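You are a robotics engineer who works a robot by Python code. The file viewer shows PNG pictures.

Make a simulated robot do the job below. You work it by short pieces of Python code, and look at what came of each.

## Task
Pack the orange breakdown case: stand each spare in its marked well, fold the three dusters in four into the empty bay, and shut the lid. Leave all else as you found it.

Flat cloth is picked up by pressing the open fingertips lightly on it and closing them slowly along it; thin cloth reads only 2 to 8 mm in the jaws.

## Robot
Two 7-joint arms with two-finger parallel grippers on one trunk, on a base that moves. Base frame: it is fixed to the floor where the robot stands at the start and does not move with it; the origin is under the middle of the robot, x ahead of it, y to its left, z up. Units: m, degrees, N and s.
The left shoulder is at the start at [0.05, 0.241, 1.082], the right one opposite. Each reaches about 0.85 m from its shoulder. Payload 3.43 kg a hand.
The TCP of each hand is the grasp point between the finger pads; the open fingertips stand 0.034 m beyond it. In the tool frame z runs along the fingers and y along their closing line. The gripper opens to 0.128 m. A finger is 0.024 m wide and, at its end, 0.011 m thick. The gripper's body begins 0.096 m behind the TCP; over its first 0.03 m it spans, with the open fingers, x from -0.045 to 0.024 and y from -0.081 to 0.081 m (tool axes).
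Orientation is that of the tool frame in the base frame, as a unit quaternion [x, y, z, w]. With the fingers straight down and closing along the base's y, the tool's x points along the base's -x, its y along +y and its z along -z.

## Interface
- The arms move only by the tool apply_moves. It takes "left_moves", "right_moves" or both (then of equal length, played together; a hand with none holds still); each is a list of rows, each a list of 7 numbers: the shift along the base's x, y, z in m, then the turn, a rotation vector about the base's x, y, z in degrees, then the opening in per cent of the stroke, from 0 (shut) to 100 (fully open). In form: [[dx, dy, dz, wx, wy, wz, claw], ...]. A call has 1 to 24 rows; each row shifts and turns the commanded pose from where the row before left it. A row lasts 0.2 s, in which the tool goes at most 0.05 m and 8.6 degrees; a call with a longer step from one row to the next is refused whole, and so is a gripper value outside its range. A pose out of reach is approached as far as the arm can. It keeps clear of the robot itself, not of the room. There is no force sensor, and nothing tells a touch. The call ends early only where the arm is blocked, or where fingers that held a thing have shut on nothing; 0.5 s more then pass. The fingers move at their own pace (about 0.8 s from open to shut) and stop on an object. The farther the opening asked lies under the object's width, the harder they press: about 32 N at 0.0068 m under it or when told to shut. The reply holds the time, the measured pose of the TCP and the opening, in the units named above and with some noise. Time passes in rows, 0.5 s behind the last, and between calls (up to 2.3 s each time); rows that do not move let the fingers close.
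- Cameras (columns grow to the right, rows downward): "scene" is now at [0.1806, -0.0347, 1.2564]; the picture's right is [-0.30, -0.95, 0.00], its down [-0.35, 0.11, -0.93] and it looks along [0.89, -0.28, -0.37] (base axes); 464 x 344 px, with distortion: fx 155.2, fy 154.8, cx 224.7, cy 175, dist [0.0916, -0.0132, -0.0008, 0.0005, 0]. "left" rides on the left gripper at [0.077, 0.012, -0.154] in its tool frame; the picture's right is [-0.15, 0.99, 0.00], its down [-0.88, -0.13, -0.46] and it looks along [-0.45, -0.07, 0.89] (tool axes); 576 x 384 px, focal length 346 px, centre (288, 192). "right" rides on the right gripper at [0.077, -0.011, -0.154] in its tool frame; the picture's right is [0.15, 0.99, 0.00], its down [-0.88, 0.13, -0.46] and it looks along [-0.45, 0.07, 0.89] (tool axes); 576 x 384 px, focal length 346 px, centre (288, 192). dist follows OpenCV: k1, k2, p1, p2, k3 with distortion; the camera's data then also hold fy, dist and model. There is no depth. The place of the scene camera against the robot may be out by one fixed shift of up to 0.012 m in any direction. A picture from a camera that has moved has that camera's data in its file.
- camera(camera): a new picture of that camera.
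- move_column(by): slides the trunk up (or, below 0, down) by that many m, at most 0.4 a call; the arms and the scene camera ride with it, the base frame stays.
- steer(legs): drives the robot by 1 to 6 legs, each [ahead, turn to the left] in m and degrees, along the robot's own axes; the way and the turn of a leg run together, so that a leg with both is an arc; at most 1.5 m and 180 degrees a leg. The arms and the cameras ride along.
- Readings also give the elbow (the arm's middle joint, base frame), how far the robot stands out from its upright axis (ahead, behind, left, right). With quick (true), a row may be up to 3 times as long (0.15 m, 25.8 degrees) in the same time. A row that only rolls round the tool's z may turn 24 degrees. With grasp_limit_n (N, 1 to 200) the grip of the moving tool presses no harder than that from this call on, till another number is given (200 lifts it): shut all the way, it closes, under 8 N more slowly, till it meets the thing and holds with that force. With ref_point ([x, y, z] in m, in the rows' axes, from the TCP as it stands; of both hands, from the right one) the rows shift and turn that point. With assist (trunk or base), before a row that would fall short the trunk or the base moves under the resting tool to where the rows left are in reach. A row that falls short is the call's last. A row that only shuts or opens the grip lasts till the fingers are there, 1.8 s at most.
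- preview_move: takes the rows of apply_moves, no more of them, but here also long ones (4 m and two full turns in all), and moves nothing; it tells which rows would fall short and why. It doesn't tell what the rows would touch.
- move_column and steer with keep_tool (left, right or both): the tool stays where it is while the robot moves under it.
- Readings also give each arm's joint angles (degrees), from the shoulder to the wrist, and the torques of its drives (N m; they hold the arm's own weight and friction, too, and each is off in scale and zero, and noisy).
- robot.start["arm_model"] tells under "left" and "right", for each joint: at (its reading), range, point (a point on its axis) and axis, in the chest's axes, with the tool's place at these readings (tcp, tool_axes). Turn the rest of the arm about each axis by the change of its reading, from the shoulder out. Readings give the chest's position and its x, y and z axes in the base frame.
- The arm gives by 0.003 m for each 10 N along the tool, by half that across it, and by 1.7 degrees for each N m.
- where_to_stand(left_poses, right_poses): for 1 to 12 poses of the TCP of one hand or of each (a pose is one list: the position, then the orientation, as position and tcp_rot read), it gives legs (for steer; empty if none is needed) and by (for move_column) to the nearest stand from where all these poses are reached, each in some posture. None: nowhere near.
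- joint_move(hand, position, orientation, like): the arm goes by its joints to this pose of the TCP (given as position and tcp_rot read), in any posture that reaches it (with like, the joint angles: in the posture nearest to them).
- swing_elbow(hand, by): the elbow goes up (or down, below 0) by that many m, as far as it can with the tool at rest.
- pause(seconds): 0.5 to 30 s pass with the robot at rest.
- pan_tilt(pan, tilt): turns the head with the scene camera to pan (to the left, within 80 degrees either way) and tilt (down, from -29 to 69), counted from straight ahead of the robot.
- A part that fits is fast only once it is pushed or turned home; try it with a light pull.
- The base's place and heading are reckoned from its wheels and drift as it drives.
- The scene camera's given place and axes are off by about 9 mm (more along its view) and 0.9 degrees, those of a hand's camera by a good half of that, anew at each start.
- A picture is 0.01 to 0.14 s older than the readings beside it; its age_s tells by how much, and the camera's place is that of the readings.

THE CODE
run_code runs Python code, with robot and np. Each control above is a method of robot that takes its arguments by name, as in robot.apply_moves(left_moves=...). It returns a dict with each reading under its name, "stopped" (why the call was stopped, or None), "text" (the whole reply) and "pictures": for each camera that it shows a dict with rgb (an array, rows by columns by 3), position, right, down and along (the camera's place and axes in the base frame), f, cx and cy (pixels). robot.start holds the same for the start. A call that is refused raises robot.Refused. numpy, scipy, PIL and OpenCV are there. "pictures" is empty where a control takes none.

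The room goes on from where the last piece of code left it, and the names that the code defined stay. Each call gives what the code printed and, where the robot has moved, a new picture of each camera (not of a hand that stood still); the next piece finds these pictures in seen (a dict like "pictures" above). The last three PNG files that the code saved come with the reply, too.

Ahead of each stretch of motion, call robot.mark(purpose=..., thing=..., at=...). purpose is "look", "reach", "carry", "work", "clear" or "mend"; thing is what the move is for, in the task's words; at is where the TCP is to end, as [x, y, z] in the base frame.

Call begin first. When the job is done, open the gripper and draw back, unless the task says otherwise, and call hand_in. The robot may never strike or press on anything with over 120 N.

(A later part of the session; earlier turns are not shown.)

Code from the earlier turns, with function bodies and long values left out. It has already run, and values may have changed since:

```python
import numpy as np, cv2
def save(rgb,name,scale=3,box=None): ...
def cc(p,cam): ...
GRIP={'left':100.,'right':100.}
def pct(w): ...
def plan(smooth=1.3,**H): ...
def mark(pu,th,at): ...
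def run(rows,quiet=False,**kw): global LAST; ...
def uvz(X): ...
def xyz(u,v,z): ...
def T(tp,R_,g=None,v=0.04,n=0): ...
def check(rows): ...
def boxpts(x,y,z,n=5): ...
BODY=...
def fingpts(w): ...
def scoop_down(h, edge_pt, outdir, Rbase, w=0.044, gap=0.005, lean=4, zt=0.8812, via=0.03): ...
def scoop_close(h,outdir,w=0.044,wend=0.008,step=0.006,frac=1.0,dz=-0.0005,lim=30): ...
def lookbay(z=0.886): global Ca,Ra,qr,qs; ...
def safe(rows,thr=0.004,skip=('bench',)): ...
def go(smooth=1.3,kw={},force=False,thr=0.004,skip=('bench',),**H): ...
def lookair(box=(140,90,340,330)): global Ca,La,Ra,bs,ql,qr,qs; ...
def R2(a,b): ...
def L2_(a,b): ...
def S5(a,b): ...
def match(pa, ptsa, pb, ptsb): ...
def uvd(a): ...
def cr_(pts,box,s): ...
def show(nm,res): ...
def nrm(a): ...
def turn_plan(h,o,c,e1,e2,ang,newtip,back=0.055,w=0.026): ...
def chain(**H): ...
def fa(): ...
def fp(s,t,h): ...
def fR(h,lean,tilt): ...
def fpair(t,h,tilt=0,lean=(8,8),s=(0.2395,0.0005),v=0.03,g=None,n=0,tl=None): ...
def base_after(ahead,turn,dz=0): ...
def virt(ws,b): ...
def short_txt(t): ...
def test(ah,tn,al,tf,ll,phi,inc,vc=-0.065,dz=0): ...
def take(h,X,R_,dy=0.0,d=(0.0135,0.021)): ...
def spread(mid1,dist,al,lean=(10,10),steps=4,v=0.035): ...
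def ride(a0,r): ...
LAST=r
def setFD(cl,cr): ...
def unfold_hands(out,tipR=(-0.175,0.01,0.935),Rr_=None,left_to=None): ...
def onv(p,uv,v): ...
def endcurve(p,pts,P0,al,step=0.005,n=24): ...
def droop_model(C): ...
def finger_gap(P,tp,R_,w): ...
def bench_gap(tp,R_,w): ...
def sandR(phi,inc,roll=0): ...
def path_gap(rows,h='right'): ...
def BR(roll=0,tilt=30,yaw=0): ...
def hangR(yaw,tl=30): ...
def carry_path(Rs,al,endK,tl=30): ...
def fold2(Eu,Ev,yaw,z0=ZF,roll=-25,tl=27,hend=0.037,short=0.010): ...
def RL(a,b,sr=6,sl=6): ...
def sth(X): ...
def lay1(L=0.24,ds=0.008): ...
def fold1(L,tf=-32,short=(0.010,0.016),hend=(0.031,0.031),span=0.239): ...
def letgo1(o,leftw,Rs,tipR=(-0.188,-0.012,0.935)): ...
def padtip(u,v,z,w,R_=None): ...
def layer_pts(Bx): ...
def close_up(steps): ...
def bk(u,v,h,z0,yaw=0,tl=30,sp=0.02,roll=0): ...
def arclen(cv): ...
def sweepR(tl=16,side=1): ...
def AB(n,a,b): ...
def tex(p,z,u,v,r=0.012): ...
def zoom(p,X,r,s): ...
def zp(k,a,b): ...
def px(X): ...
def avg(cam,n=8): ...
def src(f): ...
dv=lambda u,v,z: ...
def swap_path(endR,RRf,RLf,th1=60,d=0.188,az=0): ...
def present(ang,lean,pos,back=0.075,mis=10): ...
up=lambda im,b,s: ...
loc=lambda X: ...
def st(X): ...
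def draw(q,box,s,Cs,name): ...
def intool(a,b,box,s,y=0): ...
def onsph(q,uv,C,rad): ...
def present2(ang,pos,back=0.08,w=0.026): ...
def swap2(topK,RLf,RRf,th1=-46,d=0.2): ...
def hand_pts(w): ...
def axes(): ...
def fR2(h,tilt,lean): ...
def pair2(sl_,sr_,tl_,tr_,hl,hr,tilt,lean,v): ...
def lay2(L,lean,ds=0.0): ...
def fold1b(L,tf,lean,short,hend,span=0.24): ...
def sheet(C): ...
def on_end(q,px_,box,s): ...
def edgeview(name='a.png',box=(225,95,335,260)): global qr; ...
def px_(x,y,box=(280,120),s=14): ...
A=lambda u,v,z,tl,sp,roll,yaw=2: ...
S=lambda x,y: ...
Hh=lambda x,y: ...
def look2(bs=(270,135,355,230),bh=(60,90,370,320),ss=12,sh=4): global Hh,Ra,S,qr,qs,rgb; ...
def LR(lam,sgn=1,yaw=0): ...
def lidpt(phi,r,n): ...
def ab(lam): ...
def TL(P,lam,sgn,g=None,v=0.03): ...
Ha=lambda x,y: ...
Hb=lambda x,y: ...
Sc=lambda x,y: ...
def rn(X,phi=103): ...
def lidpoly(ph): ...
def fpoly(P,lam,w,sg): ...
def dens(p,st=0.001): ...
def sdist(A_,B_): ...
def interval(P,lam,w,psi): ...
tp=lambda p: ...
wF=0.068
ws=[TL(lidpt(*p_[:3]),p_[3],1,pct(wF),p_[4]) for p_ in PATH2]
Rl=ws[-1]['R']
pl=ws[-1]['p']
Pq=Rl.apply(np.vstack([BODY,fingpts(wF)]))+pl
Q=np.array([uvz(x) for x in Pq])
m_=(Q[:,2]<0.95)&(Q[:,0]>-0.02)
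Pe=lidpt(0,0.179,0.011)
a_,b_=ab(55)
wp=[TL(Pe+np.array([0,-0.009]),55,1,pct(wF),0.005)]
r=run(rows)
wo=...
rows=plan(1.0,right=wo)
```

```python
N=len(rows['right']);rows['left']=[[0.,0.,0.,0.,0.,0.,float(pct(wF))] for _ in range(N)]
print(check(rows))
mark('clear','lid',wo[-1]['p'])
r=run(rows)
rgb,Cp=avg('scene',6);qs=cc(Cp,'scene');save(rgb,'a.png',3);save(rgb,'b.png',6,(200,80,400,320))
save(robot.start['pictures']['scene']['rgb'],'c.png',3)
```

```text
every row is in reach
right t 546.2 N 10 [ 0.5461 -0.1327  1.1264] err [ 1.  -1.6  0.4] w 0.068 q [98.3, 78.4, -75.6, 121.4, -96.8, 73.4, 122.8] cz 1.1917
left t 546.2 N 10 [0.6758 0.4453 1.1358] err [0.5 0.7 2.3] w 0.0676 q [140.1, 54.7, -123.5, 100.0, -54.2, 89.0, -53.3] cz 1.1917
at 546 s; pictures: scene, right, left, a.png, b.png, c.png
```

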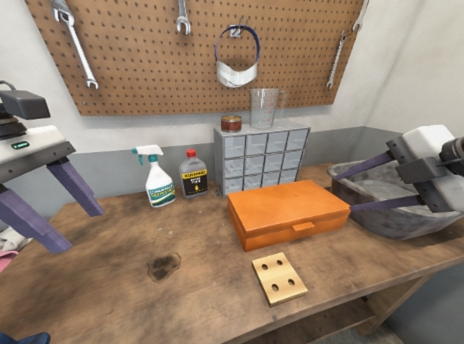

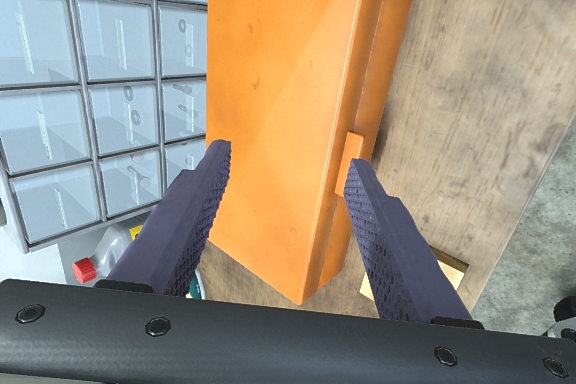

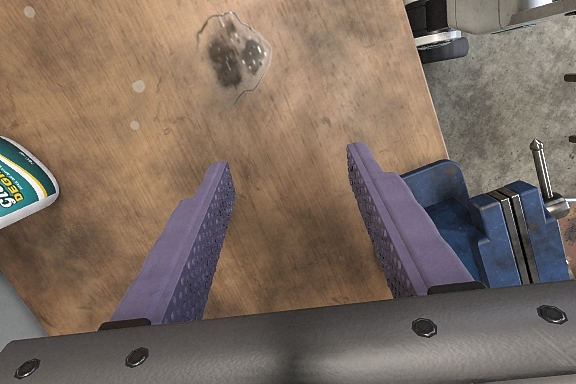

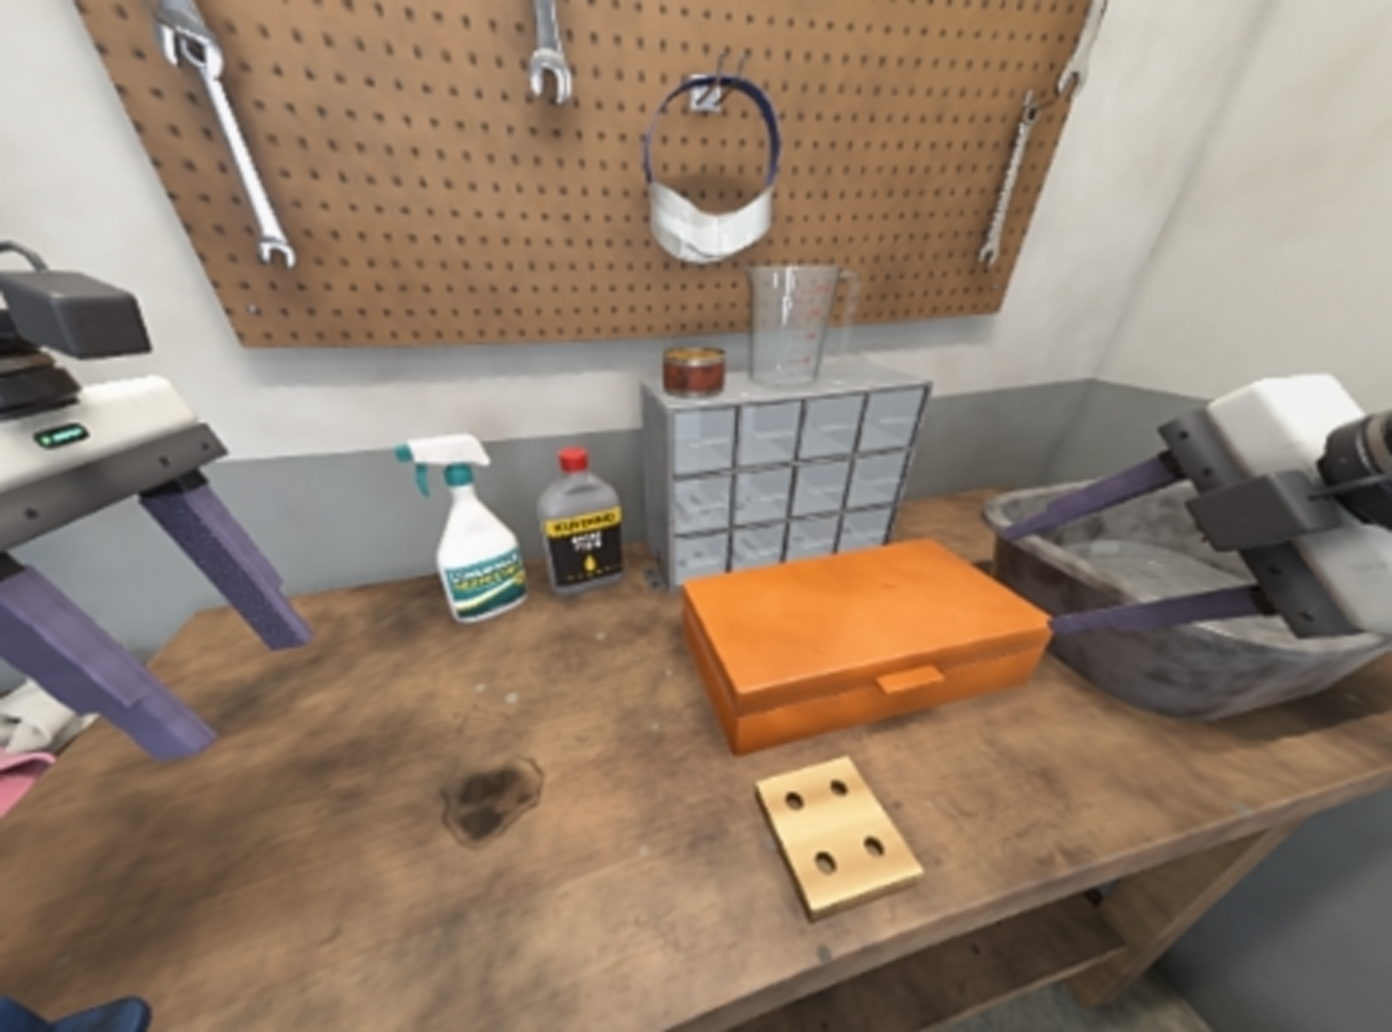

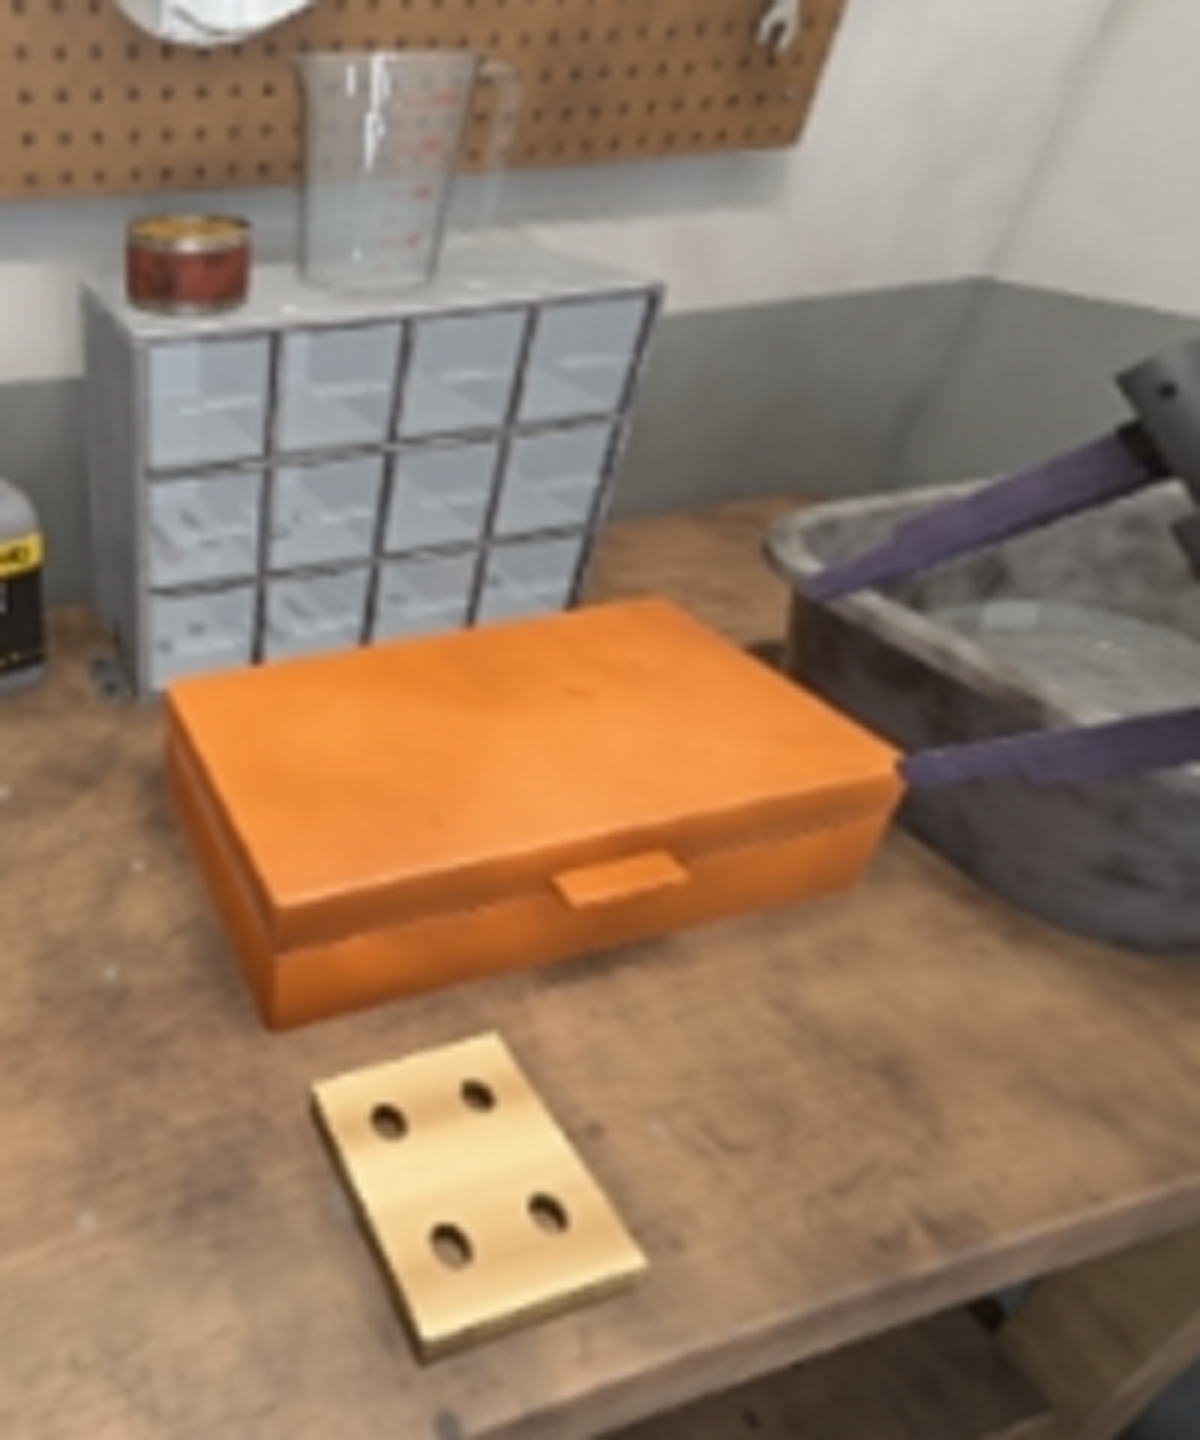

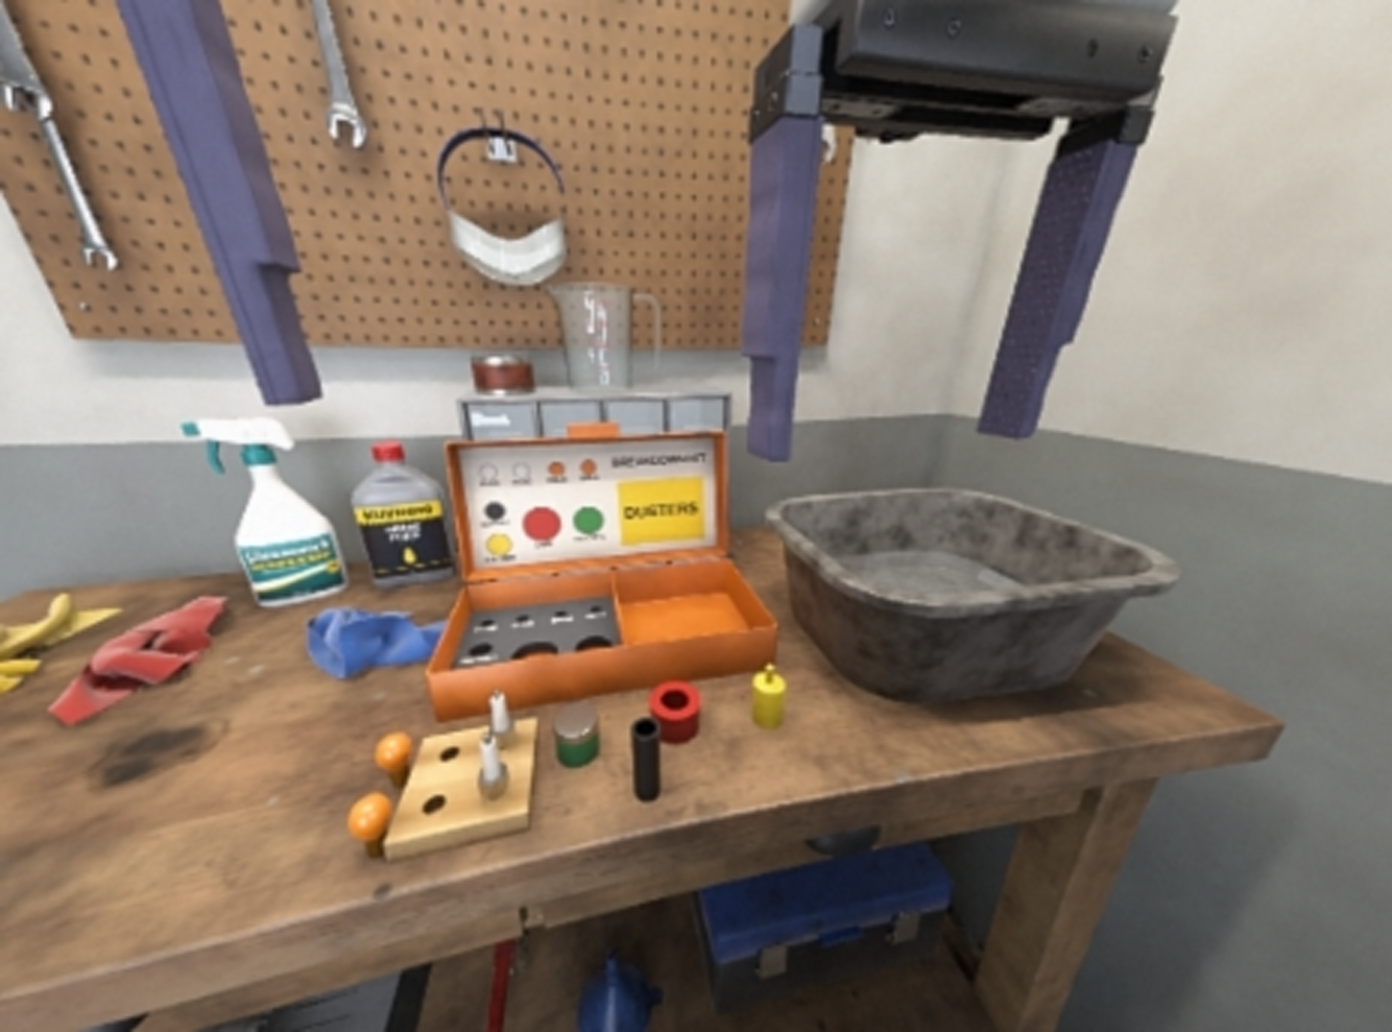

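Request:
hand_in()

```text
Handed in.
```

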